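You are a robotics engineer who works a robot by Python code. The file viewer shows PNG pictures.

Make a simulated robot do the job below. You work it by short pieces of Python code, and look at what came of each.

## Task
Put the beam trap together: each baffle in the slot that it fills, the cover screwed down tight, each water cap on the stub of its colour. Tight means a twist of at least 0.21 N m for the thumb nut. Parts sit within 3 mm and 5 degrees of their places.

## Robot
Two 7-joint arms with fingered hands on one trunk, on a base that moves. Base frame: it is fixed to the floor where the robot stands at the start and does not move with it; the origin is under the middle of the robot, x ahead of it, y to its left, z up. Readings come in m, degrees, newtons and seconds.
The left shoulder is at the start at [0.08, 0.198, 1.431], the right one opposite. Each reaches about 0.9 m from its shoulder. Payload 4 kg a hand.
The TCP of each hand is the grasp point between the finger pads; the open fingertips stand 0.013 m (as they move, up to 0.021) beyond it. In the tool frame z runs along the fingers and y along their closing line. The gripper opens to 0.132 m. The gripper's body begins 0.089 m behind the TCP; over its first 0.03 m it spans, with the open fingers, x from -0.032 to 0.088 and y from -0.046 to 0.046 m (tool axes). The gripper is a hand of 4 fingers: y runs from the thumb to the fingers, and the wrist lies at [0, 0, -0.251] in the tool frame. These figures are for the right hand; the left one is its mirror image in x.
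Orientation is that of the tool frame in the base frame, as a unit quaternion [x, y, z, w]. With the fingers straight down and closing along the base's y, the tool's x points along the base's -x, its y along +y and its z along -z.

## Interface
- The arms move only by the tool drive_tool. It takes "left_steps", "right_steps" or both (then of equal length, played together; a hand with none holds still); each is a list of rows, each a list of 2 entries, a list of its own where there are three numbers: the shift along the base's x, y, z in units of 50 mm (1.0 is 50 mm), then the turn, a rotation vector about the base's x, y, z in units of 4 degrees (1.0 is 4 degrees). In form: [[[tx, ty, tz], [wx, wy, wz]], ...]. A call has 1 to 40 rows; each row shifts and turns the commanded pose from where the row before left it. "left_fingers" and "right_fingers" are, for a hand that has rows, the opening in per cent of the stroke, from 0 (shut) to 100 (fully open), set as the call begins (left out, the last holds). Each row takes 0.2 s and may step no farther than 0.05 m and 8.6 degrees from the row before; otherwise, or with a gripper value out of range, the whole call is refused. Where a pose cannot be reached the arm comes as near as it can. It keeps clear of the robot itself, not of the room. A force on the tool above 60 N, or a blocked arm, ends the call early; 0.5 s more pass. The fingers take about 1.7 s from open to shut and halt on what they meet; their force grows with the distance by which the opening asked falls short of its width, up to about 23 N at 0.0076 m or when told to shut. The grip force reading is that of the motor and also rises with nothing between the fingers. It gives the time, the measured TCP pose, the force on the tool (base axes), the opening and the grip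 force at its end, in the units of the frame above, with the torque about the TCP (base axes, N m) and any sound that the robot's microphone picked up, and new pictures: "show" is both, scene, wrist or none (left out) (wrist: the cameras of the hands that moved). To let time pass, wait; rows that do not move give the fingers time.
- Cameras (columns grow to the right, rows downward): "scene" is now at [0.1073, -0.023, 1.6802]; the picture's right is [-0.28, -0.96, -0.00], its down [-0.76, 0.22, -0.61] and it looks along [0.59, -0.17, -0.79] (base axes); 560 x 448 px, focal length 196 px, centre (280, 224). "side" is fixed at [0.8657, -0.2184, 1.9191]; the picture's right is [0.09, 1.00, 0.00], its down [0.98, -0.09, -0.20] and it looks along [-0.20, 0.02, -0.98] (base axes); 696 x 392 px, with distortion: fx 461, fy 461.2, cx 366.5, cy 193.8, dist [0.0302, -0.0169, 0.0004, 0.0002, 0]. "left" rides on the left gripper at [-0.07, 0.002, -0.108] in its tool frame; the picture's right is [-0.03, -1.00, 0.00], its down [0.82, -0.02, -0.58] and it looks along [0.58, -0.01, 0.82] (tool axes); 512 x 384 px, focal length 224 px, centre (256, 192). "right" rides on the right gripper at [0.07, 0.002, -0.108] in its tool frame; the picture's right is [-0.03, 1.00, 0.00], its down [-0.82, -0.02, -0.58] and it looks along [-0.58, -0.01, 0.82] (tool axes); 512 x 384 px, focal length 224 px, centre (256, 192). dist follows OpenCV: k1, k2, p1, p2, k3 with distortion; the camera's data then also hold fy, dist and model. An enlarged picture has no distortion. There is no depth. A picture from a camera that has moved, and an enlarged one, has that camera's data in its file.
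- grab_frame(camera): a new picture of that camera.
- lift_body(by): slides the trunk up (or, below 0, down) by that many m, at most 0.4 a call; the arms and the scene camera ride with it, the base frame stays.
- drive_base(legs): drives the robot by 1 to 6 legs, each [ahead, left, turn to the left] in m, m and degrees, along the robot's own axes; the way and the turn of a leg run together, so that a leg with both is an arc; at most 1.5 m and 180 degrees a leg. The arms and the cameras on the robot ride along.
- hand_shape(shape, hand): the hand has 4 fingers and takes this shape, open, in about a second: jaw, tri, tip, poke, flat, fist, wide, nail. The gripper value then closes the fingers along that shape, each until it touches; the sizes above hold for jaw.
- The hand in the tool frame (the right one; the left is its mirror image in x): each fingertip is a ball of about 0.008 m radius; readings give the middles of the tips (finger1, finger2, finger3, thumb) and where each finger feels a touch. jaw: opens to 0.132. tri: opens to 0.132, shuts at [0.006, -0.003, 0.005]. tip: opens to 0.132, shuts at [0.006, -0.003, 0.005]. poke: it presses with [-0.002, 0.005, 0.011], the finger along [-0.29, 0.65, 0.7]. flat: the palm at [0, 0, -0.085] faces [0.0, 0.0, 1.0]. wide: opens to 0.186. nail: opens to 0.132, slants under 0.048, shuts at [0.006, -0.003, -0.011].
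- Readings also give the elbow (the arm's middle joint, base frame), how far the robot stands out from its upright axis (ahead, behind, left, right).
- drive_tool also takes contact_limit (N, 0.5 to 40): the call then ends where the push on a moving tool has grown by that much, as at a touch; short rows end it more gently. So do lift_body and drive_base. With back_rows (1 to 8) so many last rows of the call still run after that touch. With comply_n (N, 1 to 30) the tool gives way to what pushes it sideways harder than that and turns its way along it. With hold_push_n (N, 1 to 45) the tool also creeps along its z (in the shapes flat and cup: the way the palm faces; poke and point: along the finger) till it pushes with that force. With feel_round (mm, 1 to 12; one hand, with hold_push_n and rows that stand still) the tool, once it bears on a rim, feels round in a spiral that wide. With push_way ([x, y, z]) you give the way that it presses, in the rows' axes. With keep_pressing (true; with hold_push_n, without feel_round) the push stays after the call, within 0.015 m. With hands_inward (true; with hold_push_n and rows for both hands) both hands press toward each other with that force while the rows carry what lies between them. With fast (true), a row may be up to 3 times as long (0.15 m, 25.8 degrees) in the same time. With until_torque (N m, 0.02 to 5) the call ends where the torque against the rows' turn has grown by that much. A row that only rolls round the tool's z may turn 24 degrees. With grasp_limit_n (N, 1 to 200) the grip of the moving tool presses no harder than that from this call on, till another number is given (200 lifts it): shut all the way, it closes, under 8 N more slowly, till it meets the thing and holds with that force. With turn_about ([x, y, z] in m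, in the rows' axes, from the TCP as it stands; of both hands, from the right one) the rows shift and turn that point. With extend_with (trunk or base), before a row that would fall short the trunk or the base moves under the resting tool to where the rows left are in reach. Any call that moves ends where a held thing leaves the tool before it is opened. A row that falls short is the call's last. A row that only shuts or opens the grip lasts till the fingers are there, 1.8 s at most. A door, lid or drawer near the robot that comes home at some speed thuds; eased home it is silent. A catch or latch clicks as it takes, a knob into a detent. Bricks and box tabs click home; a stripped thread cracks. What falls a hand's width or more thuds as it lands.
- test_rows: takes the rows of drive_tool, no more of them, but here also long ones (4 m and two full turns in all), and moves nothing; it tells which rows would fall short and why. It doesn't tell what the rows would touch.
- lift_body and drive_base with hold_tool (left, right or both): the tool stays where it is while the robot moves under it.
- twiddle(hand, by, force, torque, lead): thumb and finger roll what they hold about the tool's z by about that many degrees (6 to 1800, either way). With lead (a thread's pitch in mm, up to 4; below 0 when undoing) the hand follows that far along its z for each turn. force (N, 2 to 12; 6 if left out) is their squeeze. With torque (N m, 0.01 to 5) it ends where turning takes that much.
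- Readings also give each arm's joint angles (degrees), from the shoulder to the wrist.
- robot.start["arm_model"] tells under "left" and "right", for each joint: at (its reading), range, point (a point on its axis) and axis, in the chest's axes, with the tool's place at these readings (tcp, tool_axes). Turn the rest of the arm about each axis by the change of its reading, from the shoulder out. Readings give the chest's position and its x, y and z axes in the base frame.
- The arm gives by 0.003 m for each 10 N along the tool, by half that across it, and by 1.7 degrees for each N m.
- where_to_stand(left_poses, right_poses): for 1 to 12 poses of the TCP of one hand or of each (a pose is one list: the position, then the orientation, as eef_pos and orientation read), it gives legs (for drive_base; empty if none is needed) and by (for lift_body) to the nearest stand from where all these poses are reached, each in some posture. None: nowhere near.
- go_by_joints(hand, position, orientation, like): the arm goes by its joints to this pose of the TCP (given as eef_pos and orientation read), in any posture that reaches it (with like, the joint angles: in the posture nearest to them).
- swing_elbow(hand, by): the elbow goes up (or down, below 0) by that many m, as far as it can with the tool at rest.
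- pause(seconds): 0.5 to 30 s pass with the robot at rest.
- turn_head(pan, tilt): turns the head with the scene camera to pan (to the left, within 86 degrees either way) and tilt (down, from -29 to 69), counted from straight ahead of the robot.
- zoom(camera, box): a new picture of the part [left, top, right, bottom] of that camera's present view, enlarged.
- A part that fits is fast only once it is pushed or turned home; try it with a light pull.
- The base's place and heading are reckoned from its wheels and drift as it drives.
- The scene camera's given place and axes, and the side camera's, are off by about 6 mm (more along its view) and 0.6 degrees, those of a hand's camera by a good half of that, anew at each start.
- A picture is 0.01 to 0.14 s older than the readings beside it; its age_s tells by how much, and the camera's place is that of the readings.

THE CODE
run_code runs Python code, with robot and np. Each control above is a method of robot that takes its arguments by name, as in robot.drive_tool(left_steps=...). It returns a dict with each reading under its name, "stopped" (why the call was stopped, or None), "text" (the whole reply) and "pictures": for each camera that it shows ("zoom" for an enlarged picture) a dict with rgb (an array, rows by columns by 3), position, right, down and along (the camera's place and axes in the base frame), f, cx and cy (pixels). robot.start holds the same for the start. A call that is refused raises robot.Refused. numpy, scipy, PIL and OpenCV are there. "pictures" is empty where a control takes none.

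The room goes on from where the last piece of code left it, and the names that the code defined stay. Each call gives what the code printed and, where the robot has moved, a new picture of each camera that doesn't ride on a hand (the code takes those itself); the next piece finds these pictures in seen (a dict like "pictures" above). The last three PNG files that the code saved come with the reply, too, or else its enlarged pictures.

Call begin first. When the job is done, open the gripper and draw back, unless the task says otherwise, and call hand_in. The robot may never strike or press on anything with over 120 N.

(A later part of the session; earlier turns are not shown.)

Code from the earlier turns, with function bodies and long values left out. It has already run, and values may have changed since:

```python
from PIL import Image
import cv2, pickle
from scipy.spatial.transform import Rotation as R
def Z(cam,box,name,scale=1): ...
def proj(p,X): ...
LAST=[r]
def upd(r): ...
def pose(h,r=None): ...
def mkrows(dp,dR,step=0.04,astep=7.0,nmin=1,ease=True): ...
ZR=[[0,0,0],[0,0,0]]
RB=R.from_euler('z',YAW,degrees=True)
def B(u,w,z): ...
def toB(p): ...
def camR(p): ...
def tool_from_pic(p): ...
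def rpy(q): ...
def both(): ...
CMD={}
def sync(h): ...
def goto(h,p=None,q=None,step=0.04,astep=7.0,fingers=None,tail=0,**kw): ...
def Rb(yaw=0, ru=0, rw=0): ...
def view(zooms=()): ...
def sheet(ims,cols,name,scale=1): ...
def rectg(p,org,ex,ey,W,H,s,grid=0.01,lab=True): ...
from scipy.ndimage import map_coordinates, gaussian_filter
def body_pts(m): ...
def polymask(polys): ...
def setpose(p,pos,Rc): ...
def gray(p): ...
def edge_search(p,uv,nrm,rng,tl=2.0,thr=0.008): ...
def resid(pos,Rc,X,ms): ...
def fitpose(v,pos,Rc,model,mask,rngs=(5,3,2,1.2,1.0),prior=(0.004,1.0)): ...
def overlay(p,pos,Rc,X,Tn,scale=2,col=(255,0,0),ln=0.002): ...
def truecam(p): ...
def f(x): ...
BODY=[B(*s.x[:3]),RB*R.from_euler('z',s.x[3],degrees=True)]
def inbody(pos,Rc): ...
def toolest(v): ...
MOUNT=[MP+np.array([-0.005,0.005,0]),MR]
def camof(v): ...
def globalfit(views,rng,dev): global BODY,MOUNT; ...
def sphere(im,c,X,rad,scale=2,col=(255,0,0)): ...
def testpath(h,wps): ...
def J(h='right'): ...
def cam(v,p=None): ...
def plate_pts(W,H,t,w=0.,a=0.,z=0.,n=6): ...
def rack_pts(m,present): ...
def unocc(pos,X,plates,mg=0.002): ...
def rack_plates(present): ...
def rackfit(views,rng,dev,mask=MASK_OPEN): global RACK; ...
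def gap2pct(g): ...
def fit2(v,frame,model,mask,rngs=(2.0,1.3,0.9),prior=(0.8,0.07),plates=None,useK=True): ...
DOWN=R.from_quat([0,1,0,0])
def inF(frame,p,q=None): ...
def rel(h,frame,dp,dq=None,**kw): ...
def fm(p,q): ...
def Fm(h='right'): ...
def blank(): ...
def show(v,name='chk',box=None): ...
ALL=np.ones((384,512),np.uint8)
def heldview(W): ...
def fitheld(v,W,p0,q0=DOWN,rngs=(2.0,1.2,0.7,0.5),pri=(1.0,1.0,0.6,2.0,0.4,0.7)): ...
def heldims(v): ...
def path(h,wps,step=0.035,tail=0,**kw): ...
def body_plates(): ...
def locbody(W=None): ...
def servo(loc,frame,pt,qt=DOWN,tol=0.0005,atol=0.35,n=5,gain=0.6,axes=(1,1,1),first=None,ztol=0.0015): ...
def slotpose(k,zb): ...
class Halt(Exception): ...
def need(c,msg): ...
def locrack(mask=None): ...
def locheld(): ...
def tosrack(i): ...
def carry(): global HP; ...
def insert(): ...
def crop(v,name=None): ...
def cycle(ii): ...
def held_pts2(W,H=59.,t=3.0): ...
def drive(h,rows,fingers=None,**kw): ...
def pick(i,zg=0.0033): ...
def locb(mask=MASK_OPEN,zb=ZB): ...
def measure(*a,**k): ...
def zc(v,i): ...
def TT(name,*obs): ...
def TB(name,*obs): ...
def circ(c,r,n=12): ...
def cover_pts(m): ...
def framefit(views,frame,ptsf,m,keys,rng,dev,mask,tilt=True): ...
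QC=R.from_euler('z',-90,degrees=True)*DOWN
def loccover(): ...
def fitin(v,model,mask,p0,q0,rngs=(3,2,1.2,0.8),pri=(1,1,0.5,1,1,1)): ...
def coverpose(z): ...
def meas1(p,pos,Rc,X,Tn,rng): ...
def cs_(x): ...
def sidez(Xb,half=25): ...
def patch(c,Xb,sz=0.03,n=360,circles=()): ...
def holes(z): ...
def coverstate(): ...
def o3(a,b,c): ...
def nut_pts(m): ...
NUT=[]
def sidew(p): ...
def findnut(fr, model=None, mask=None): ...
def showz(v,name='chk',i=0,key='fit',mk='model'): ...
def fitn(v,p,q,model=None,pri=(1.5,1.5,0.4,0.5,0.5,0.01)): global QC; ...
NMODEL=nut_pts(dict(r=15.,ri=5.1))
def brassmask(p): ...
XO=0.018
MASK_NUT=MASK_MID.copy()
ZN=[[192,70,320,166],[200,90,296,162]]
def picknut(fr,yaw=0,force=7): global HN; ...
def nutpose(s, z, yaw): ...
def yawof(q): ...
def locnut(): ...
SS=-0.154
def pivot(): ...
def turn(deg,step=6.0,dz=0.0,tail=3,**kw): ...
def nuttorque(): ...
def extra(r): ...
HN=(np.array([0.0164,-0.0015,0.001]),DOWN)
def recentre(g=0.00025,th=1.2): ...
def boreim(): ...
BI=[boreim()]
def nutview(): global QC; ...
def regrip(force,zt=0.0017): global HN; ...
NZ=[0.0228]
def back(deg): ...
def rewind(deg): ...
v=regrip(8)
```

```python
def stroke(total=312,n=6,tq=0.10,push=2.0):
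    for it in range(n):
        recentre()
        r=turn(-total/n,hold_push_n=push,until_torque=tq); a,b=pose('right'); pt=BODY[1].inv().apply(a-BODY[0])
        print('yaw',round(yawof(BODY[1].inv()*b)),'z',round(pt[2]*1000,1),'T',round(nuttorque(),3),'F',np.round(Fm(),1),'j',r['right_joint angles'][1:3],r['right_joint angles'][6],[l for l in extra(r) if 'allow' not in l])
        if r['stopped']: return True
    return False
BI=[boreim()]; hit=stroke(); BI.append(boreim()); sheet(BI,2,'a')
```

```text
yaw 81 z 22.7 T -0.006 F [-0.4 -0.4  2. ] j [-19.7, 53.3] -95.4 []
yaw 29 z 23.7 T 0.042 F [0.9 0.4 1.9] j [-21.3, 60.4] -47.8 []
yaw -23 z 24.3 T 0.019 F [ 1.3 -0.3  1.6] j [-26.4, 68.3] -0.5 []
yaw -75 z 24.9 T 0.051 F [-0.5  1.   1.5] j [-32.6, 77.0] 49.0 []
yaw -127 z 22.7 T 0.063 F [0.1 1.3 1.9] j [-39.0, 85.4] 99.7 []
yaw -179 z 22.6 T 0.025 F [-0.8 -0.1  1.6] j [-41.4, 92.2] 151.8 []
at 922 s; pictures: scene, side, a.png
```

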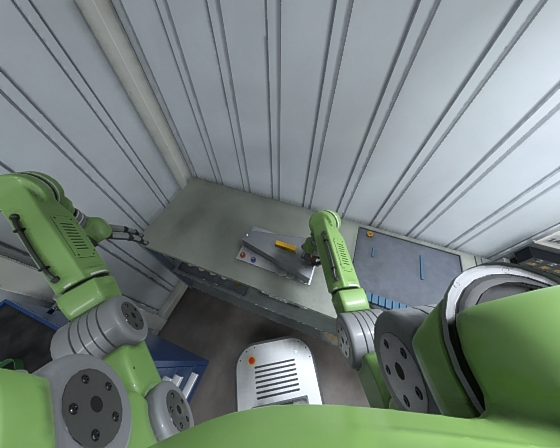

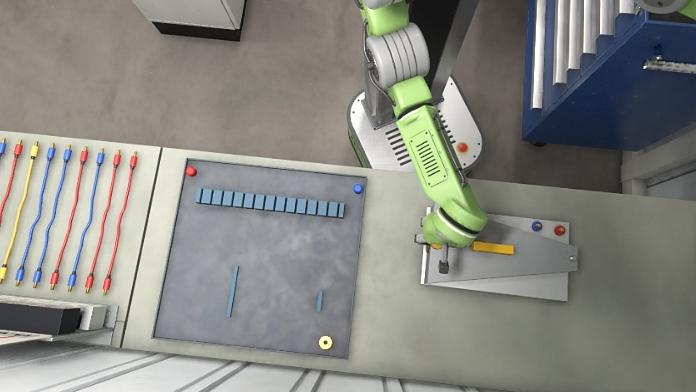

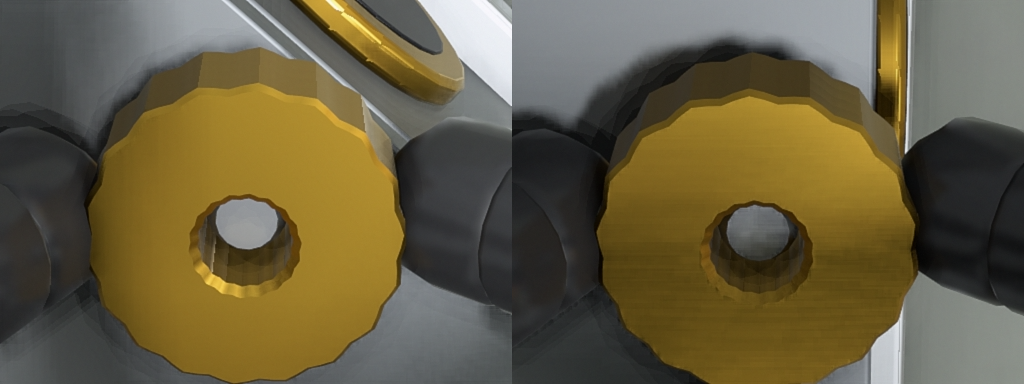

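```python
BI=[]
for k in range(3):
    NZ[0]=max(NZ[0]-0.001,0.0202); rewind(312); v=regrip(9); hit=stroke(); BI.append(boreim())
    if hit: break
sheet(BI,3,'a')
```

```text
[2.0, -17.9, 43.9, 81.5, 52.3, -137.1, -142.3] [-0.03 -0.23 -0.17]
in hand [17.   0.8  3.1] [-0.13 -0.33 -0.  ] 48 0.19
  nut top z est 23.1 tool z 26.2
in hand [17.5 -1.   0.8] [-0.1  -0.32 -0.  ] 48 0.14
  nut top z est 21.7 tool z 22.6
in hand [17.5  0.4  1.2] [-0.1  -0.34 -0.  ] 48 0.17
  nut top z est 22.2 tool z 23.4
grip 9.3 [-0.43 -0.14 -0.01] [[0.0182, 0.014, 0.0048], None, None, [0.0191, -0.0147, 0.0048]]
in hand [17.5  0.6  1. ] [-0.1  -0.35 -0.  ] 48 0.18
  nut top z est 22.3 tool z 23.2
yaw 81 z 23.9 T 0.036 F [-0.1 -1.1  2.2] j [-18.4, 50.6] -94.4 []
yaw 29 z 22.7 T 0.067 F [-0.8 -1.   1.8] j [-20.3, 57.7] -47.0 []
yaw -23 z 22.2 T 0.031 F [ 0.6 -1.7  2.2] j [-24.8, 65.7] 0.6 []
yaw -75 z 22.3 T 0.023 F [0.2 0.3 2.2] j [-31.6, 74.5] 49.3 []
yaw -127 z 21.8 T 0.052 F [-1.1 -0.4  1.9] j [-37.9, 83.0] 99.8 []
yaw -179 z 21.7 T 0.04 F [0.  1.2 1.5] j [-41.5, 90.2] 152.1 []
[2.0, -19.6, 46.6, 79.3, 50.3, -134.6, -144.0] [ 0.    0.25 -0.06]
in hand [16.3  1.   1.5] [-0.24 -0.1  -0.  ] 48 0.19
  nut top z est 21.0 tool z 22.5
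in hand [16.8  0.8  2. ] [-0.23 -0.04 -0.  ] 48 0.17
  nut top z est 21.3 tool z 23.3
in hand [17.9 -0.6  1.7] [-0.21 -0.06 -0.  ] 48 0.19
  nut top z est 21.2 tool z 23.0
grip 9.0 [0.11 0.29 0.07] [[0.0182, 0.0153, 0.0048], None, None, [0.0189, -0.014, 0.0045]]
in hand [17.9 -0.6  1.4] [-0.21 -0.13 -0.  ] 48 0.21
  nut top z est 21.3 tool z 22.7
yaw 81 z 21.6 T 0.026 F [ 0.8 -0.1  2. ] j [-19.9, 53.5] -95.6 []
yaw 29 z 21.8 T 0.058 F [1.3 0.2 1.5] j [-21.4, 60.6] -47.9 []
yaw -24 z 21.6 T 0.015 F [0.8 1.1 1.5] j [-25.9, 68.4] -0.4 []
yaw -75 z 21.5 T 0.056 F [0.9 0.5 2.4] j [-33.3, 76.9] 48.4 []
yaw -127 z 21.1 T 0.009 F [0.1 0.2 1.6] j [-39.2, 85.2] 99.6 []
yaw -179 z 20.4 T 0.081 F [0.5 0.4 2.1] j [-41.8, 91.9] 151.8 []
[1.8, -18.0, 43.8, 81.1, 51.3, -135.9, -142.7] [-0.58  0.08  0.  ]
in hand [17.9 -0.3  1.7] [-0.17 -0.15 -0.  ] 48 0.11
  nut top z est 20.8 tool z 22.5
grip 8.8 [-0.02 -0.16  0.02] [[0.0178, 0.015, 0.0048], None, None, [0.0181, -0.015, 0.005]]
in hand [17.7 -0.1  1.5] [-0.18 -0.17 -0.  ] 48 0.11
  nut top z est 20.8 tool z 22.3
yaw 81 z 21.4 T 0.008 F [-0.8 -0.8  1.6] j [-18.3, 50.9] -94.4 []
yaw 29 z 21.4 T 0.009 F [-2.1 -0.1  2.7] j [-20.2, 57.9] -47.2 []
yaw -24 z 19.9 T 0.014 F [-0.8  0.8  2.1] j [-25.1, 65.9] 0.5 []
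yaw -76 z 19.8 T 0.058 F [1.  1.6 2.2] j [-32.1, 74.6] 49.5 []
STOPPED stopped in row 10 (right hand): the torque grew by the amount asked; the commanded pose is now the measured one
yaw -127 z 20.3 T 0.027 F [2.2 2.1 0.3] j [-38.1, 82.8] 100.3 ['stopped in row 10 (right hand): the torque grew by the amount asked; the commanded pose is now the measured one']
at 1021 s; pictures: scene, side, a.png
```

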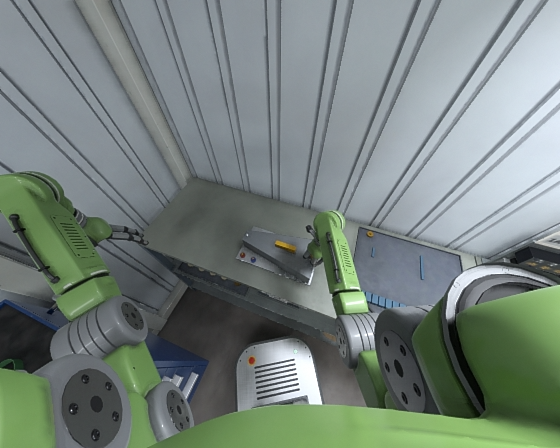

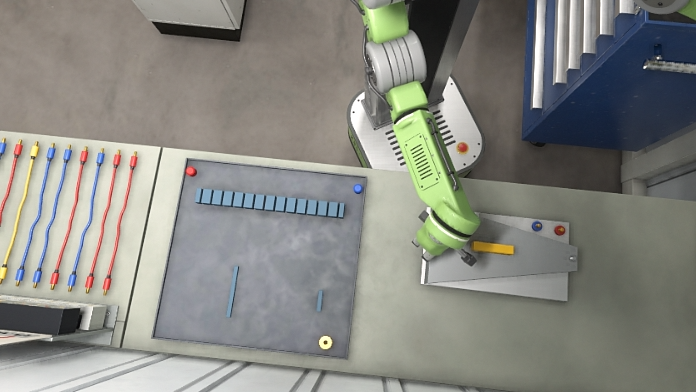

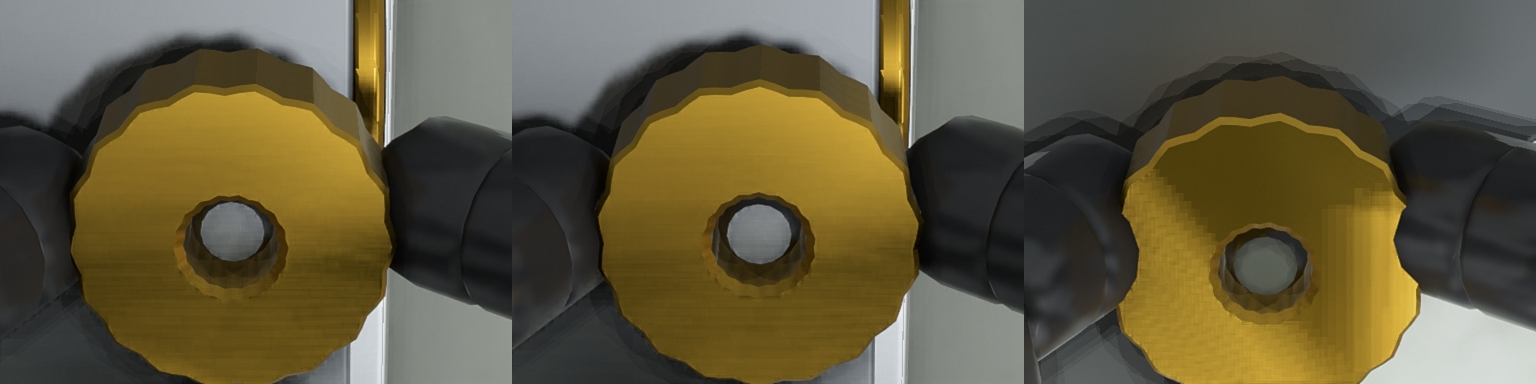

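```python
r=upd(robot.pause(seconds=1)); print(r['text'].split('right_eef_pos')[1].split('right_joint')[0]); sync('right')
a=boreim()
drive('right',[ZR]*3,fingers=gap2pct(39)); print(Fm(),LAST[0].get('right_touch')); rel('right',BODY,[0,0,0.004],tail=3)
NZ[0]=0.0202; p,fy,pt,v=nutview(); b=boreim()
c=sidez([0,SS,0.02])
sheet([a,b],2,'a',1.4)
r=upd(robot.turn_head(pan=-10,tilt=55)); c=r['pictures']['scene']; uv=proj(c,inF(BODY,[0,SS,0.02])[0])
Z('scene',[uv[0]-46,uv[1]-37,uv[0]+46,uv[1]+37],'b',1.5);
```

```text
: [0.7742, -0.0566, 0.8721]
right_orientation: [0.938, 0.348, 0.0, 0.0]
right_wrist_force: [3.0, 1.3, 0.6]
right_mean force: [2.31, 1.16, 0.17]
right_moment: [0.04, -0.04, 0.06]
right_finger_gap: 0.0143
right_gripper_force: 8.9
right_shape: tip
right_fingertips: [[0.0183, 0.0171, 0.0038], [-0.0181, 0.003, 0.004], [-0.0174, -0.0052, 0.0041], [0.0194, -0.0169, 0.0041]]
right_touch: [[0.0177, 0.0148, 0.0045], -, -, [0.0176, -0.0138, 0.004]]

[0.49 0.27 0.95] [[0.0217, 0.0239, 0.0138], None, None, None]
in hand [16.6 -1.   4.4] [-0.08  0.06  0.  ] 47 0.18
  nut top z est 19.4 tool z 23.7
at 1026 s; pictures: scene, side, a.png, b.png
```

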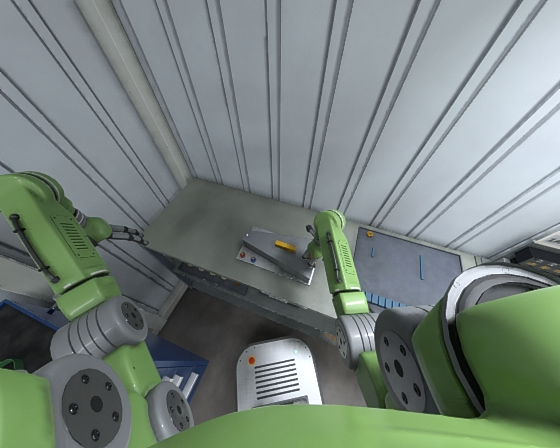

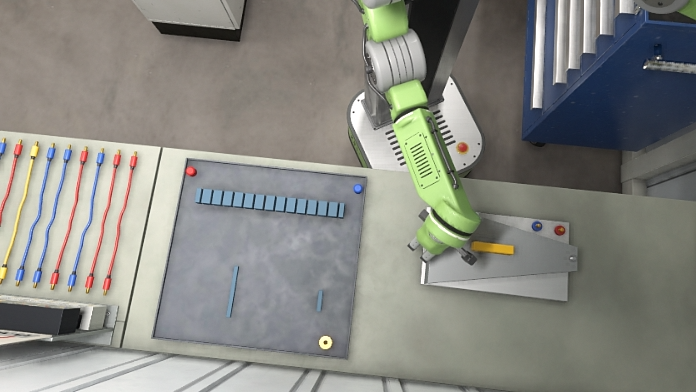

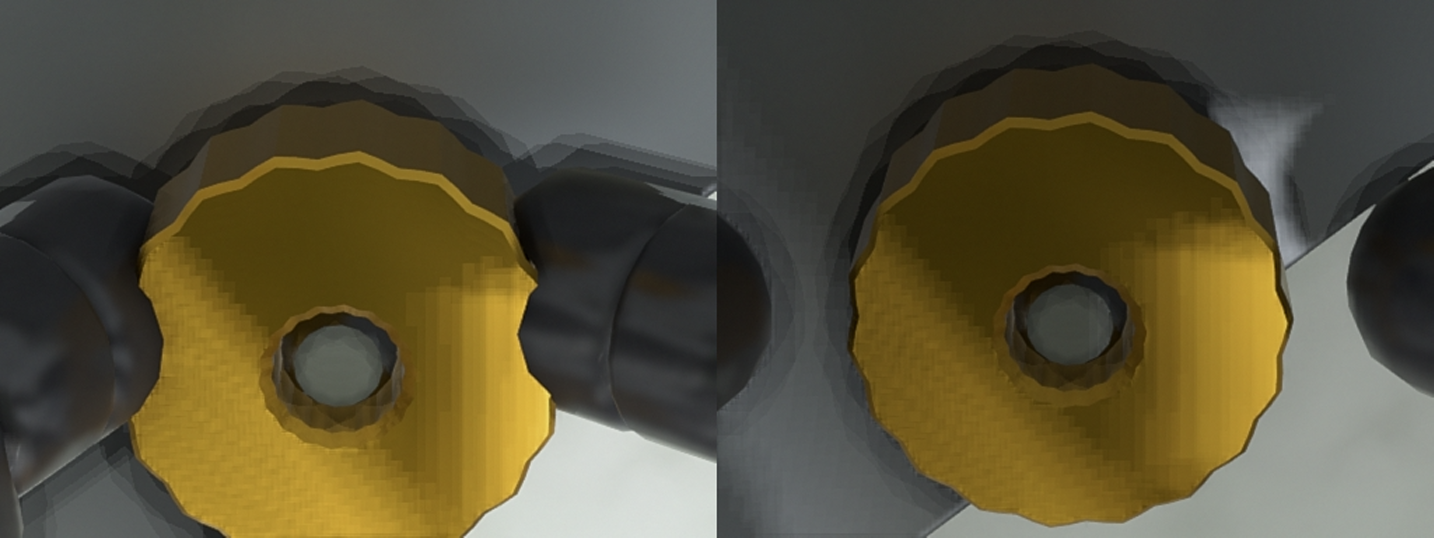

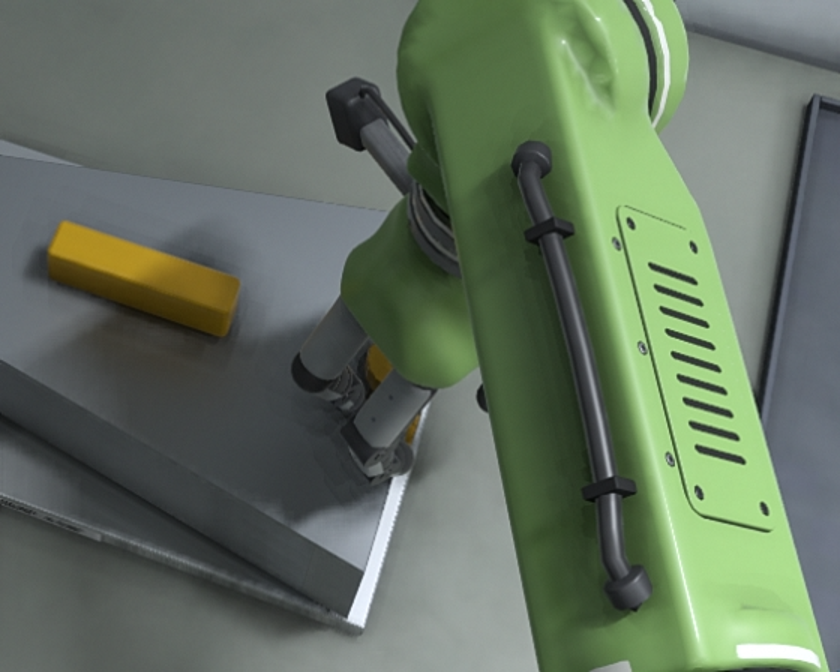

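```python
def Tavg(n=5):
    Ms=[LAST[0]['right_moment']];Fs=[Fm()]
    for i in range(n-1):
        r=upd(robot.pause(seconds=0.5)); Ms.append(r['right_moment']); Fs.append(Fm())
    F=np.mean(Fs,0); return np.mean(Ms,0)[2]-np.cross(pivot(),F)[2],F
def flute(im=None):
    # angle of the nut's knurl in the picture (mod 20 degrees is not assumed; phase of the strongest harmonic)
    v=view([[208,108,294,172]]); c=setpose(v['z'][0],*MOUNT); m=brassmask(v['z'][0]).astype(np.float32)
    return v['z'][0]['rgb']
HN=(np.array([0.0166,-0.001,0.001]),DOWN)
r=turn(150,step=8.5); NZ[0]=0.0200
print('zero',Tavg(6))
v=regrip(14,zt=0.0018); print('gripped',Tavg(4)); BI=[boreim()]
tot=0
for it in range(14):
    r=turn(-6,step=1.5,until_torque=0.12); tot+=6; t,F=Tavg(3); print(tot,round(yawof(BODY[1].inv()*pose('right')[1]),1),'T',round(t,3),np.round(F,1))
    if t>0.09 or r['stopped']: break
    recentre()
BI.append(boreim()); sheet(BI,2,'a',1.4)
```

```text
zero (np.float64(-0.0008809089717701985), array([ 0.0133, -0.0517,  0.19  ]))
in hand [17.9 -1.4  4.2] [-0.11  0.44  0.  ] 47 0.2
  nut top z est 19.6 tool z 23.8
in hand [16.9  0.3  2.3] [ 0.01  0.42 -0.  ] 48 0.23
  nut top z est 20.2 tool z 22.5
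grip 14.2 [ 0.12  0.01 -0.09] [[0.0188, 0.0143, 0.0056], None, None, [0.0175, -0.014, 0.0051]]
in hand [17.  -0.3  1.9] [ 0.01  0.41 -0.  ] 42 0.22
  nut top z est 20.3 tool z 22.1
gripped (np.float64(-0.0011462959242831347), array([-0.0625, -0.675 ,  0.17  ]))
6 16.7 T 0.093 [ 0.2  1.2 -0.1]
at 1041 s; pictures: scene, side, a.png
```

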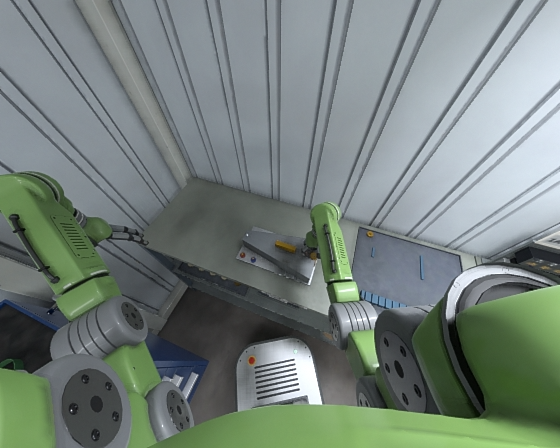

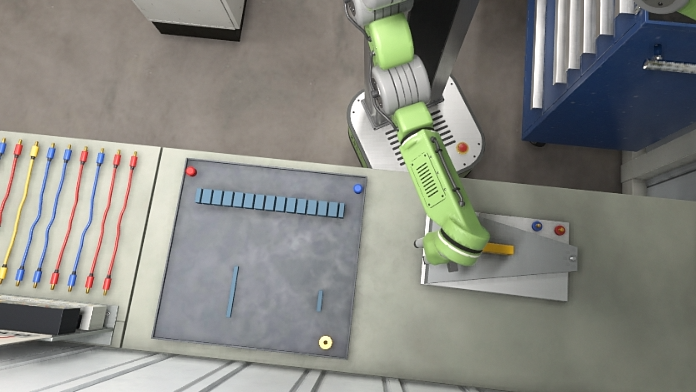

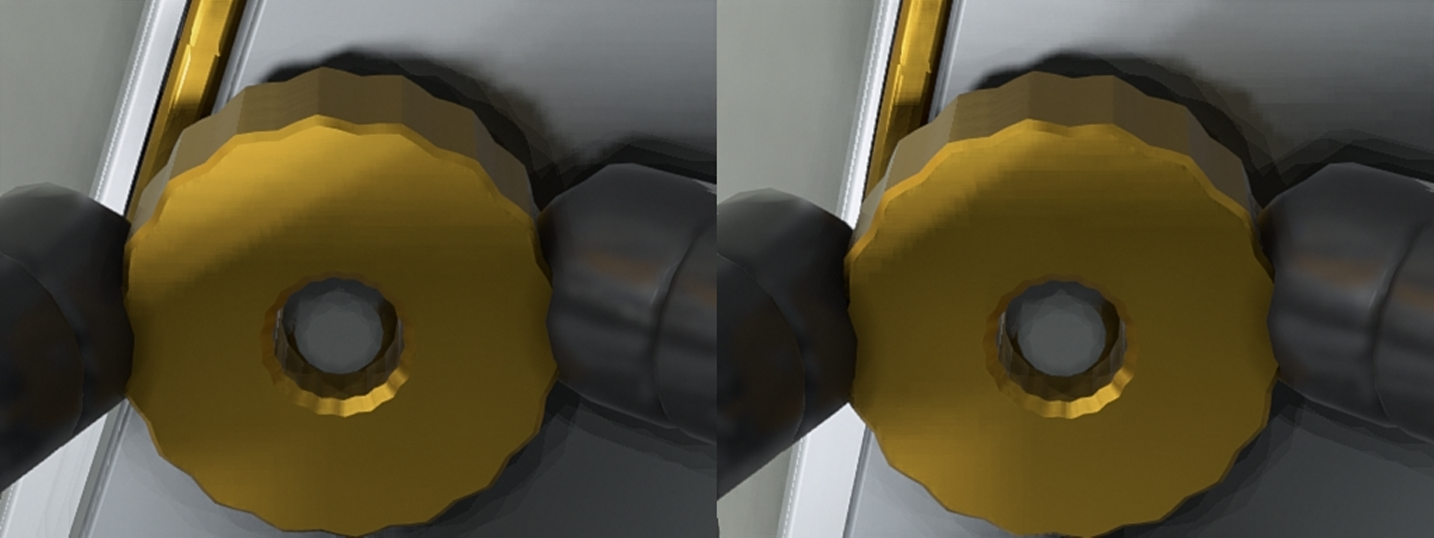

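```python
def knurl():
    v=view([[208,108,294,172]]); z=v['z'][0]; c=setpose(z,*MOUNT)
    m=cv2.GaussianBlur(z['rgb'].astype(np.float32),(0,0),1)
    global QC
    s_=QC; QC=DOWN
    import io,contextlib
    with contextlib.redirect_stdout(io.StringIO()): p,q=fitin(v,NMODEL,ALL,HN[0],DOWN,rngs=(2,1.2),pri=(2,2,0.3,0.05,0.05,0.01))
    QC=s_; c=setpose(z,*v['hfit']); th=np.radians(np.arange(-50,50,0.5)); rr=np.arange(0.0135,0.0165,0.00005)
    X=np.stack([-np.cos(th)[:,None]*rr,np.sin(th)[:,None]*rr,0*th[:,None]*rr],-1); uv=proj(c,X)
    g=map_coordinates(m[...,0],[uv[...,1]-.5,uv[...,0]-.5],order=1); d=-np.diff(g,axis=1); r_=rr[d.argmax(1)]; r_=r_-np.polyval(np.polyfit(th,r_,2),th)
    a=np.sum(r_*np.exp(1j*16*th)*np.hanning(len(th))); return round(float(np.degrees(np.angle(a))/16),1),round(float(abs(a)*1000),1),z['rgb']
def tighten(target=0.27,nmax=16):
    ims=[]
    for it in range(nmax):
        t,F=Tavg(4); k=knurl(); ims.append(k[2]); y=yawof(BODY[1].inv()*pose('right')[1])
        print('yaw',round(y,1),'T',round(t,3),np.round(F,1),'knurl',k[:2],'nut angle',round(y-k[0],1),'gf',LAST[0]['right_gripper_force'],[l for l in extra(LAST[0]) if 'allow' not in l])
        if t>target: break
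        recentre(th=1.8)
        r=turn(-(6 if t<0.15 else 3.5),step=1.2,until_torque=0.14)
    sheet([ims[0],ims[-1]],2,'a',1.2); return t
tighten(0.27,9)
```

```text
yaw 16.7 T 0.09 [0.1 1.  0.1] knurl (-6.6, 9.7) nut angle 23.3 gf 14.0 []
yaw 11.0 T 0.093 [ 2.8 -0.5 -1.2] knurl (-6.0, 9.2) nut angle 17.0 gf 13.5 []
yaw 4.8 T 0.113 [-0.3  0.9  0.1] knurl (-6.2, 9.0) nut angle 11.0 gf 14.0 []
yaw -1.0 T 0.125 [-0.4  0.6 -2.3] knurl (-7.3, 8.6) nut angle 6.3 gf 14.0 []
yaw -7.0 T 0.162 [-0.2  0.8  0. ] knurl (-8.1, 9.7) nut angle 1.1 gf 14.0 []
yaw -10.9 T 0.17 [-0.2  0.9 -0.1] knurl (-9.0, 9.2) nut angle -1.9 gf 14.4 []
yaw -14.2 T 0.191 [-0.2  1.  -0.1] knurl (-9.6, 8.9) nut angle -4.6 gf 14.3 []
yaw -17.5 T 0.165 [ 0.9 -1.4  0.2] knurl (-10.9, 8.7) nut angle -6.6 gf 13.5 []
yaw -21.1 T 0.131 [-3.3  1.4 -0.1] knurl (9.2, 8.9) nut angle -30.3 gf 13.5 []
at 1078 s; pictures: scene, side, a.png
```

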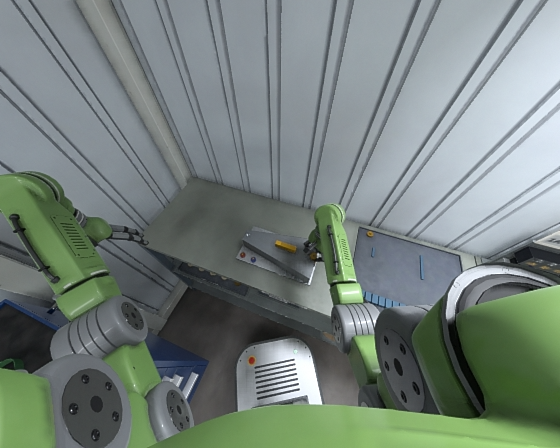

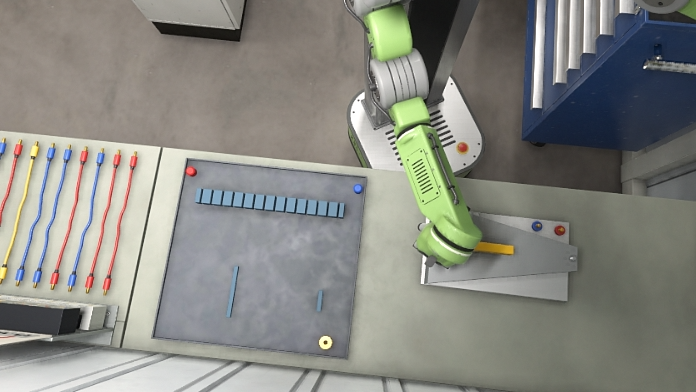

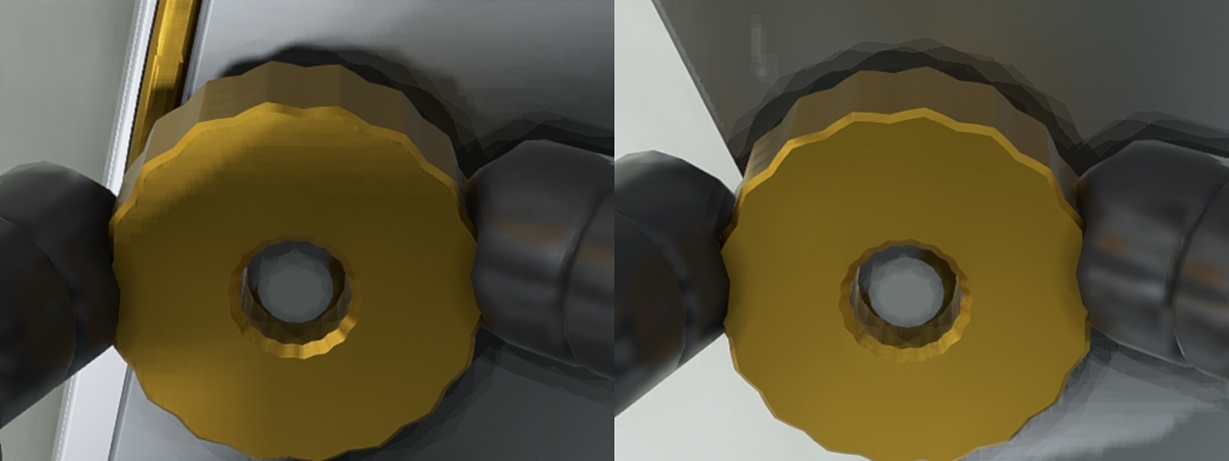

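```python
drive('right',[ZR]*3,fingers=gap2pct(39)); rel('right',BODY,[0,0,0.002],tail=3); r=turn(50,step=8.5); NZ[0]=0.0199
v=regrip(200,zt=0.0014)
def tighten(target=0.27,nmax=16):
    ims=[]
    for it in range(nmax):
        t,F=Tavg(4); k=knurl(); ims.append(k[2]); y=yawof(BODY[1].inv()*pose('right')[1])
        print('yaw',round(y,1),'T',round(t,3),np.round(F,1),'knurl',k[:2],'nut angle',round((y-k[0])%22.5,1),'gf',LAST[0]['right_gripper_force'],[l for l in extra(LAST[0]) if 'allow' not in l])
        if t>target or it==nmax-1: break
        recentre(th=2.5,g=0.00015)
        r=turn(-(6 if t<0.2 else 4),step=1.3,until_torque=0.2)
    sheet([ims[0],ims[-1]],2,'a',1.2); return t
tighten(0.27,10)
```

```text
in hand [16.1 -1.   5.2] [ 0.1  0.5 -0. ] 46 0.23
  nut top z est 19.4 tool z 24.6
in hand [16.9  0.4  2.9] [ 0.11  0.49 -0.  ] 46 0.19
  nut top z est 19.3 tool z 22.3
grip 22.8 [-1.   -0.79 -0.13] [[0.0184, 0.0153, 0.0044], None, None, [0.0182, -0.0152, 0.0046]]
in hand [16.6 -0.   1.7] [ 0.11  0.45 -0.  ] 41 0.22
  nut top z est 19.8 tool z 21.5
yaw 22.6 T -0.007 [-1.8 -1.1  0. ] knurl (-11.2, 6.6) nut angle 11.3 gf 23.5 []
yaw 17.1 T 0.156 [-3.9 -0.6  0. ] knurl (7.7, 9.5) nut angle 9.4 gf 22.1 []
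yaw 11.0 T 0.185 [ 0.2 -1.4 -1.4] knurl (1.0, 8.8) nut angle 10.0 gf 23.1 []
yaw 5.0 T 0.184 [ 1.8 -2.2 -1.6] knurl (-2.4, 8.9) nut angle 7.4 gf 23.0 []
yaw -1.3 T 0.245 [-0.2 -1.4 -2.3] knurl (-4.7, 8.3) nut angle 3.4 gf 22.1 []
yaw -5.1 T 0.246 [-0.4  0.5  0.3] knurl (-5.6, 8.8) nut angle 0.5 gf 23.0 []
yaw -8.9 T 0.257 [-1.9 -2.  -0.1] knurl (-6.6, 8.7) nut angle 20.2 gf 23.3 []
yaw -12.9 T 0.229 [-0.4 -0.6 -0.2] knurl (-7.4, 8.7) nut angle 17.0 gf 22.8 []
yaw -17.0 T 0.145 [-3.7  0.5  0. ] knurl (10.4, 9.2) nut angle 17.6 gf 23.0 []
yaw -22.9 T 0.203 [-4.1  3.  -0.1] knurl (6.3, 11.4) nut angle 15.8 gf 23.0 []
at 1129 s; pictures: scene, side, a.png
```

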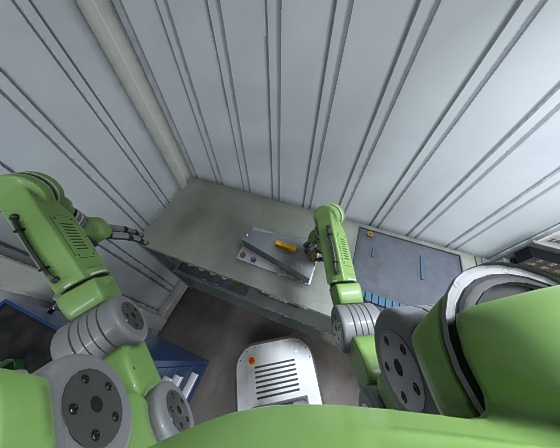

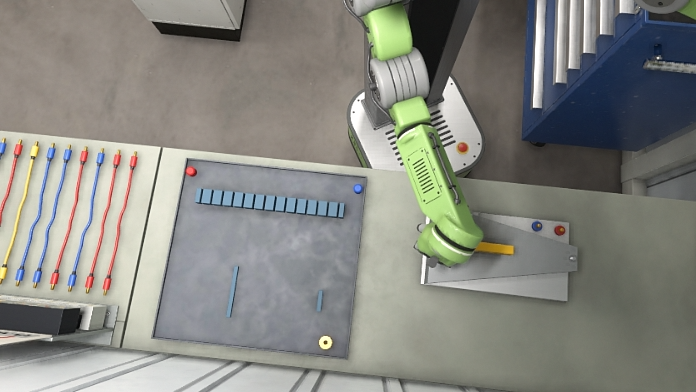

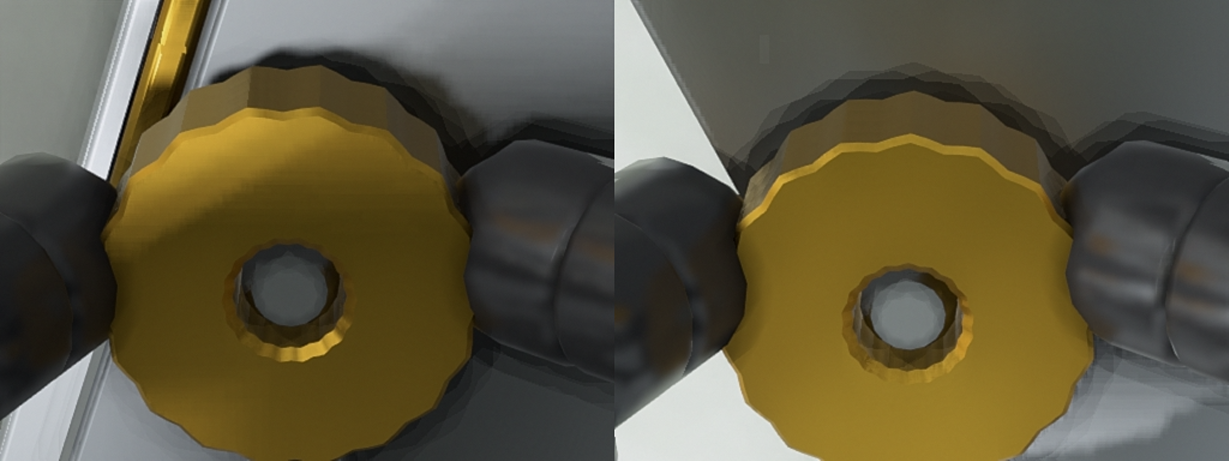

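```python
drive('right',[ZR]*3,fingers=gap2pct(39)); rel('right',BODY,[0,0,0.002],tail=3)
r=turn(35,step=8.5)
def nutangle():
    global HN
    p,fy,pt,v=nutview(); HN=(p,DOWN); k=knurl(); y=yawof(BODY[1].inv()*pose('right')[1]); print('yaw',round(y,1),'knurl',k[:2],'nut angle',round((y-k[0])%22.5,1)); return k[0]
k0=nutangle()
v=regrip(200,zt=0.0012); t,F=Tavg(3); print(t,F)
for d in (10,5,4):
    r=turn(-d,step=2.0,tail=0,until_torque=0.33); m0=r['right_moment'][2]; t,F=Tavg(3); k=knurl(); y=yawof(BODY[1].inv()*pose('right')[1])
    print('yaw',round(y,1),'M',m0,'T',round(t,3),np.round(F,1),'knurl',k[:2],'nut angle',round((y-k[0])%22.5,1),[l for l in extra(r) if 'allow' not in l])
    if t>0.29 or r['stopped']: break
drive('right',[ZR]*3,fingers=gap2pct(39)); rel('right',BODY,[0,0,0.003],tail=3); k0=nutangle(); Image.fromarray(boreim()).save('a.png')
```

```text
in hand [16.1 -0.1  5.7] [-0.11  0.41  0.  ] 48 0.2
  nut top z est 19.5 tool z 25.3
yaw 11.3 knurl (-1.6, 8.7) nut angle 12.9
in hand [16.1 -0.1  5.7] [-0.11  0.41  0.  ] 48 0.21
  nut top z est 19.6 tool z 25.3
in hand [16.2 -0.8  2.1] [-0.1   0.35  0.  ] 46 0.28
  nut top z est 19.4 tool z 21.5
in hand [17.8  0.5  2. ] [-0.13  0.38  0.  ] 46 0.24
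  nut top z est 19.3 tool z 21.3
grip 22.8 [0.04 0.18 0.  ] [[0.0171, 0.0141, 0.0045], None, None, [0.0187, -0.0152, 0.0048]]
in hand [17.8  0.7  0.7] [-0.12  0.35  0.  ] 41 0.24
  nut top z est 20.2 tool z 20.9
0.04097488377677897 [-0.4367  0.4167 -0.0333]
yaw 1.6 M 0.18 T 0.198 [-6.4  2.3  0.4] knurl (10.2, 9.7) nut angle 13.9 []
yaw -3.0 M 0.27 T 0.279 [-8.   2.9  0.1] knurl (6.6, 10.6) nut angle 12.9 []
yaw -7.2 M 0.12 T 0.147 [-3.7  1.5 -0.2] knurl (0.8, 8.6) nut angle 14.5 []
in hand [18.4  0.1  5. ] [-0.12  0.44  0.  ] 46 0.21
  nut top z est 18.7 tool z 23.8
yaw -7.5 knurl (0.2, 8.8) nut angle 14.8
at 1149 s; pictures: scene, side, a.png
```

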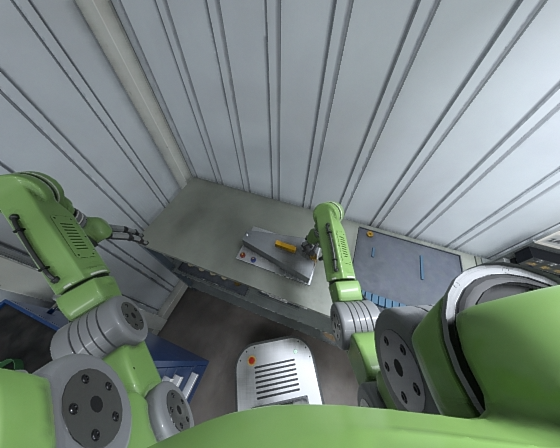

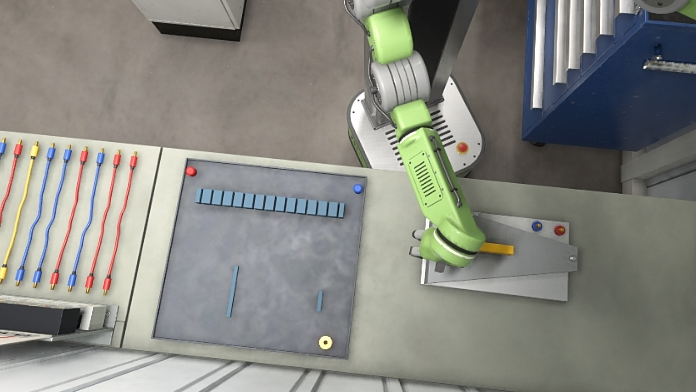

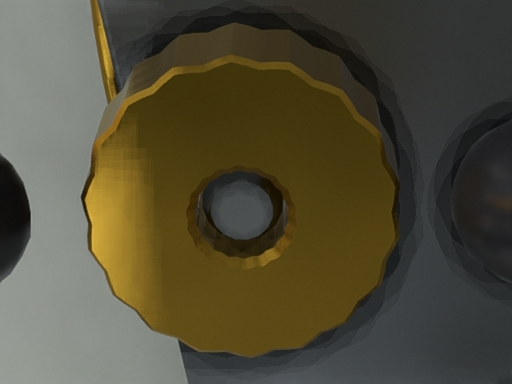

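```python
sync('right'); rel('right',BODY,[0,0,0.045],step=0.012)
fr=NUT[1]; fr[1]=RB; QT=R.from_euler('y',-20,degrees=True)*DOWN; PT=np.array([0.0152,0.0003,0.0076])
wps=[(B(0.86,0.03,0.92),Rb()),(B(0.96,-0.10,0.89),RB*QT),inF(fr,PT+[-0.01,0,0.04],QT)]
print(testpath('right',wps+[inF(fr,PT,QT)]))
r=path('right',wps,step=0.02,tail=3,contact_limit=None) if False else path('right',wps,step=0.02,tail=3); J(); need(not r['stopped'],'x')
r=goto('right',*inF(fr,PT+[0,0,0.018],QT),step=0.004,tail=3,contact_limit=4); J()
ZN0=ZN; ZN=[[192,40,320,136],[192,80,320,176]]
p,q,v=findnut(fr); showz(v,'a',1); Z('side',[280,270,396,360],'b',1.3);
```

```text
every row is in reach
right 
[ 1.0347 -0.1244  0.8483] [38.3, 14.9, 33.9, 41.2, 27.2, -83.0, -75.4] 1.3664
[ 1.0459 -0.1236  0.8251] [38.3, 20.5, 27.9, 36.6, 25.0, -76.8, -77.9] 1.3664
nut [1030.4 -124.   799.7] tool [15.5  0.5 25.7] [  0.2  -20.06   0.15] 47 0.17 F [0.05 0.07 0.02]
at 1159 s; pictures: scene, side, a.png, b.png
```

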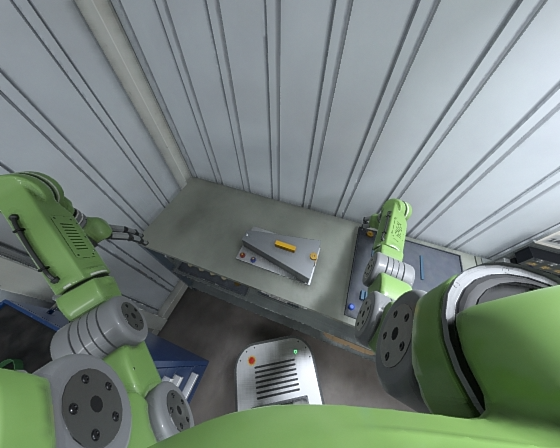

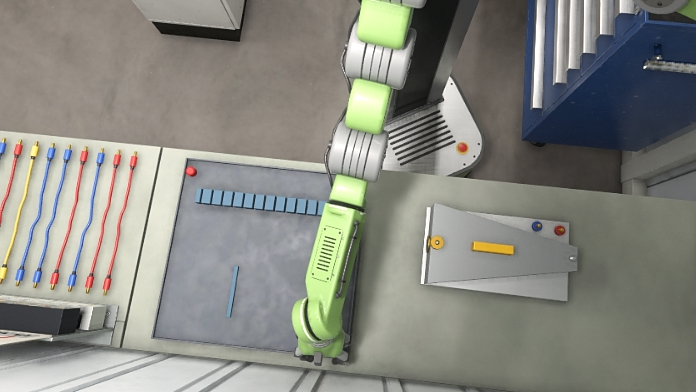

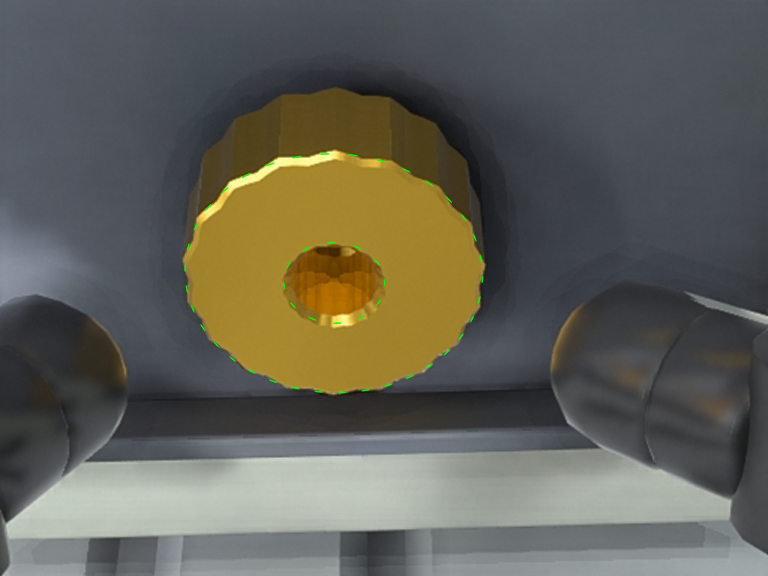

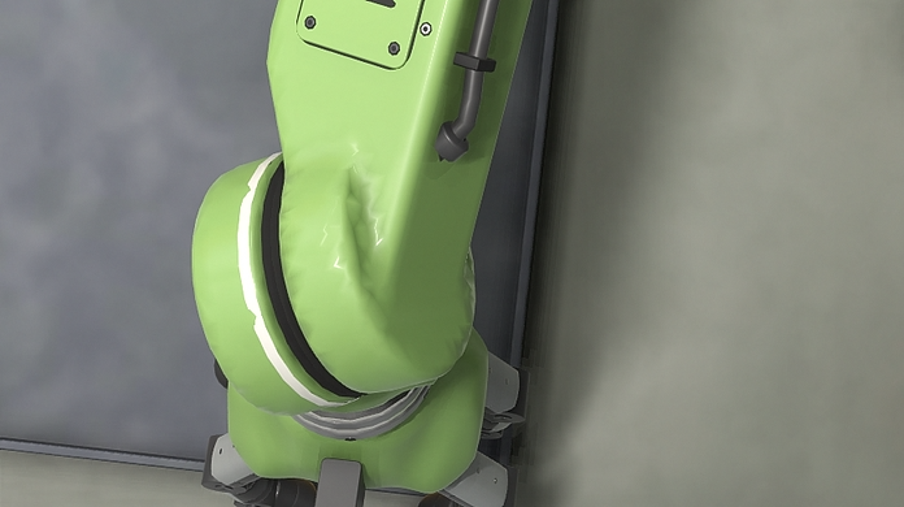

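```python
r=rel('right',fr,[0.4*(PT[0]-p[0]),0,PT[2]+0.002-p[2]],step=0.002,tail=4,contact_limit=4); p,q,v=findnut(fr); need(not r['stopped'],'touch')
p,q,v=servo(lambda:findnut(fr),fr,PT,QT,tol=0.0006,n=4,ztol=0.0008,first=(p,q,v),atol=0.8)
drive('right',[ZR],fingers=0,grasp_limit_n=7); r=drive('right',[ZR]*6); print(r.get('right_touch'),r['right_gripper_force']); p,q,v=findnut(fr); PG=p.copy()
rel('right',fr,[0,0,0.005],step=0.002); r=rel('right',fr,[-0.005,0,0.025],step=0.006,tail=5); print(Fm(),r.get('right_touch'))
need(r.get('right_touch') and r['right_touch'][0] is not None,'no nut')
fr[0]=B(0.88,-0.23,0.7997)
r=path('right',[inF(fr,PG+[0,0,0.03],QT)],step=0.015); r=goto('right',*inF(fr,PG+[0,0,0.003],QT),step=0.005,tail=4,contact_limit=3); print(Fm())
for it in range(7):
    if Fm()[2]>0.2: break
    r=rel('right',fr,[0,0,-0.0008],tail=4); print(np.round(toB(pose('right')[0]),4),Fm())
drive('right',[ZR]*3,fingers=gap2pct(39)); rel('right',fr,[0,0,0.025],step=0.006)
ZN=ZN0; goto('right',*inF(fr,[XO,0,0.03]),tail=3); p,q,v=findnut(fr); showz(v,'a')
```

```text
nut [1030.8 -124.1  799.7] tool [15.2 -0.1 10.3] [  0.15 -20.1    0.07] 48 0.21 F [-0.12 -0.07  0.12]
nut [1030.5 -124.1  799.7] tool [15.   0.3  7.3] [  0.17 -20.04   0.09] 48 0.24 F [ 0.02  0.02 -0.33]
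[[0.0191, 0.0149, 0.0042], None, None, [0.0177, -0.0148, 0.0046]] 7.0
nut [1030.2 -124.1  799.7] tool [15.3  0.4  7.1] [  0.18 -20.04   0.09] 47 0.31 F [-0.02 -0.06  0.18]
[-0.02  0.25 -0.58] [[0.0194, 0.0144, 0.0039], None, None, [0.0176, -0.0155, 0.0052]]
[-0.22 -0.17 -0.79]
[ 0.896  -0.2292  0.8073] [ 0.29 -0.17  0.23]
nut [ 879.5 -229.2  799.7] tool [18.  -0.9 30.2] [ 0.08 -0.1   0.03] 48 0.2 F [-0.59 -0.09  0.06]
at 1183 s; pictures: scene, side, a.png
```

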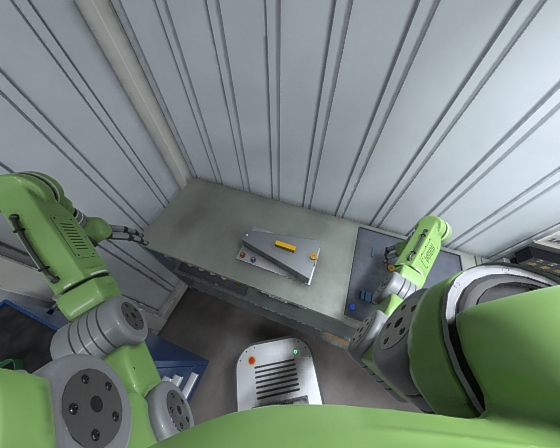

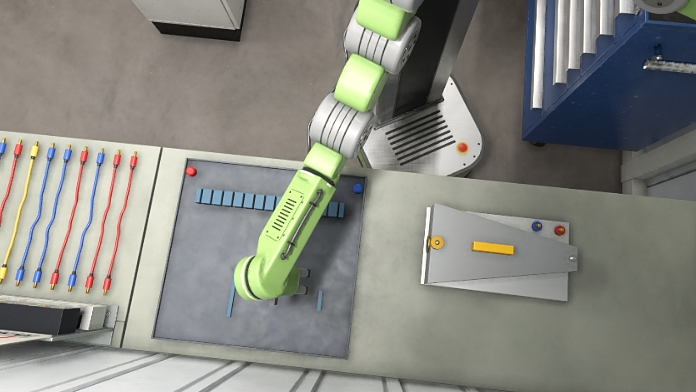

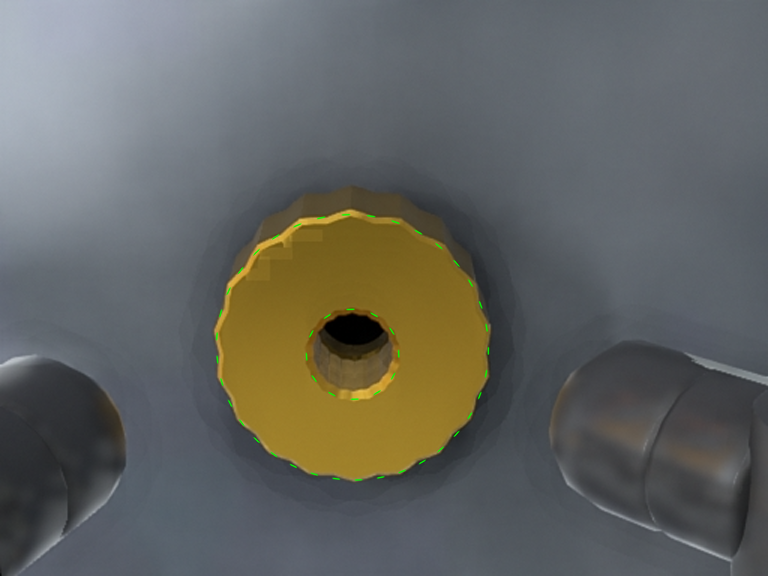

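```python
picknut(fr,0)
SS=0.154; Y0=160
pb=toB(CMD['right'][0])
r=path('right',[(B(pb[0],pb[1],0.90),Rb(10)),(B(0.86,0.0,0.93),Rb(60)),(B(0.82,0.15,0.935),Rb(100)),(B(0.80,0.28,0.985-0.03),Rb(130))],step=0.025); J(); need(not r['stopped'],'x')
print(testpath('right',[(B(0.80,0.28,0.985),Rb(130))]))
```

```text
nut [ 880.7 -229.3  799.7] tool [17.2  1.  21.1] [ 0.09 -0.1   0.07] 48 0.18 F [ 0.1  -0.31 -0.27]
nut [ 880.  -229.6  799.7] tool [18.2  0.7 20.3] [ 0.13 -0.14  0.07] 48 0.17 F [ 0.43 -0.01  0.08]
nut [ 880.  -230.1  799.7] tool [18.4 -0.3  4.8] [ 0.05 -0.16  0.05] 47 0.28 F [ 0.14  0.37 -0.27]
nut [ 880.3 -229.8  799.7] tool [19.2  0.4  1.2] [ 0.09 -0.18 -0.01] 47 0.31 F [-0.03 -0.17  0.  ]
nut [ 880.6 -229.7  799.7] tool [18.  -0.3  1.8] [ 0.02 -0.04 -0.01] 47 0.29 F [-0.24  0.12 -0.11]
nut [ 880.6 -229.7  799.7] tool [18.  -0.3  1.8] [ 0.02 -0.04 -0.01] 47 0.28 F [-0.49 -0.23  0.02]
None
right t 1193.1 p [ 0.8355 -0.3999  0.7995] rpy [  0.14  -0.22 -11.14] F [-0.2, 0.8, -0.6] M [0.01, -0.01, 0.0] gap 0.0172 gf 7.3 stop None
[[0.0188, 0.0154, 0.0055], None, None, [0.0182, -0.0152, 0.0055]] [[0.018, 0.0196, 0.0044], [-0.0184, 0.0037, 0.0056], [-0.018, -0.007, 0.005], [0.0193, -0.0202, 0.0048]]
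nut [ 879.6 -229.8  799.7] tool [17.9  0.3  0.4] [ 0.07 -0.11  0.06] 47 0.25 F [ 0.06 -0.01  0.04]
[-0.27 -0.28 -0.78] 0.0171 [[0.0183, 0.0154, 0.0048], None, None, [0.018, -0.0144, 0.0043]]
in hand [17.9  0.4  0.8] [-0.18 -1.96  0.06] 47 0.27
[0.8013 0.28   0.9561] [-13.7, 4.9, 54.4, 49.5, 53.9, -139.7, -122.8] 1.3669
every row is in reach
right
at 1204 s; pictures: scene, side, a.png, b.png
```

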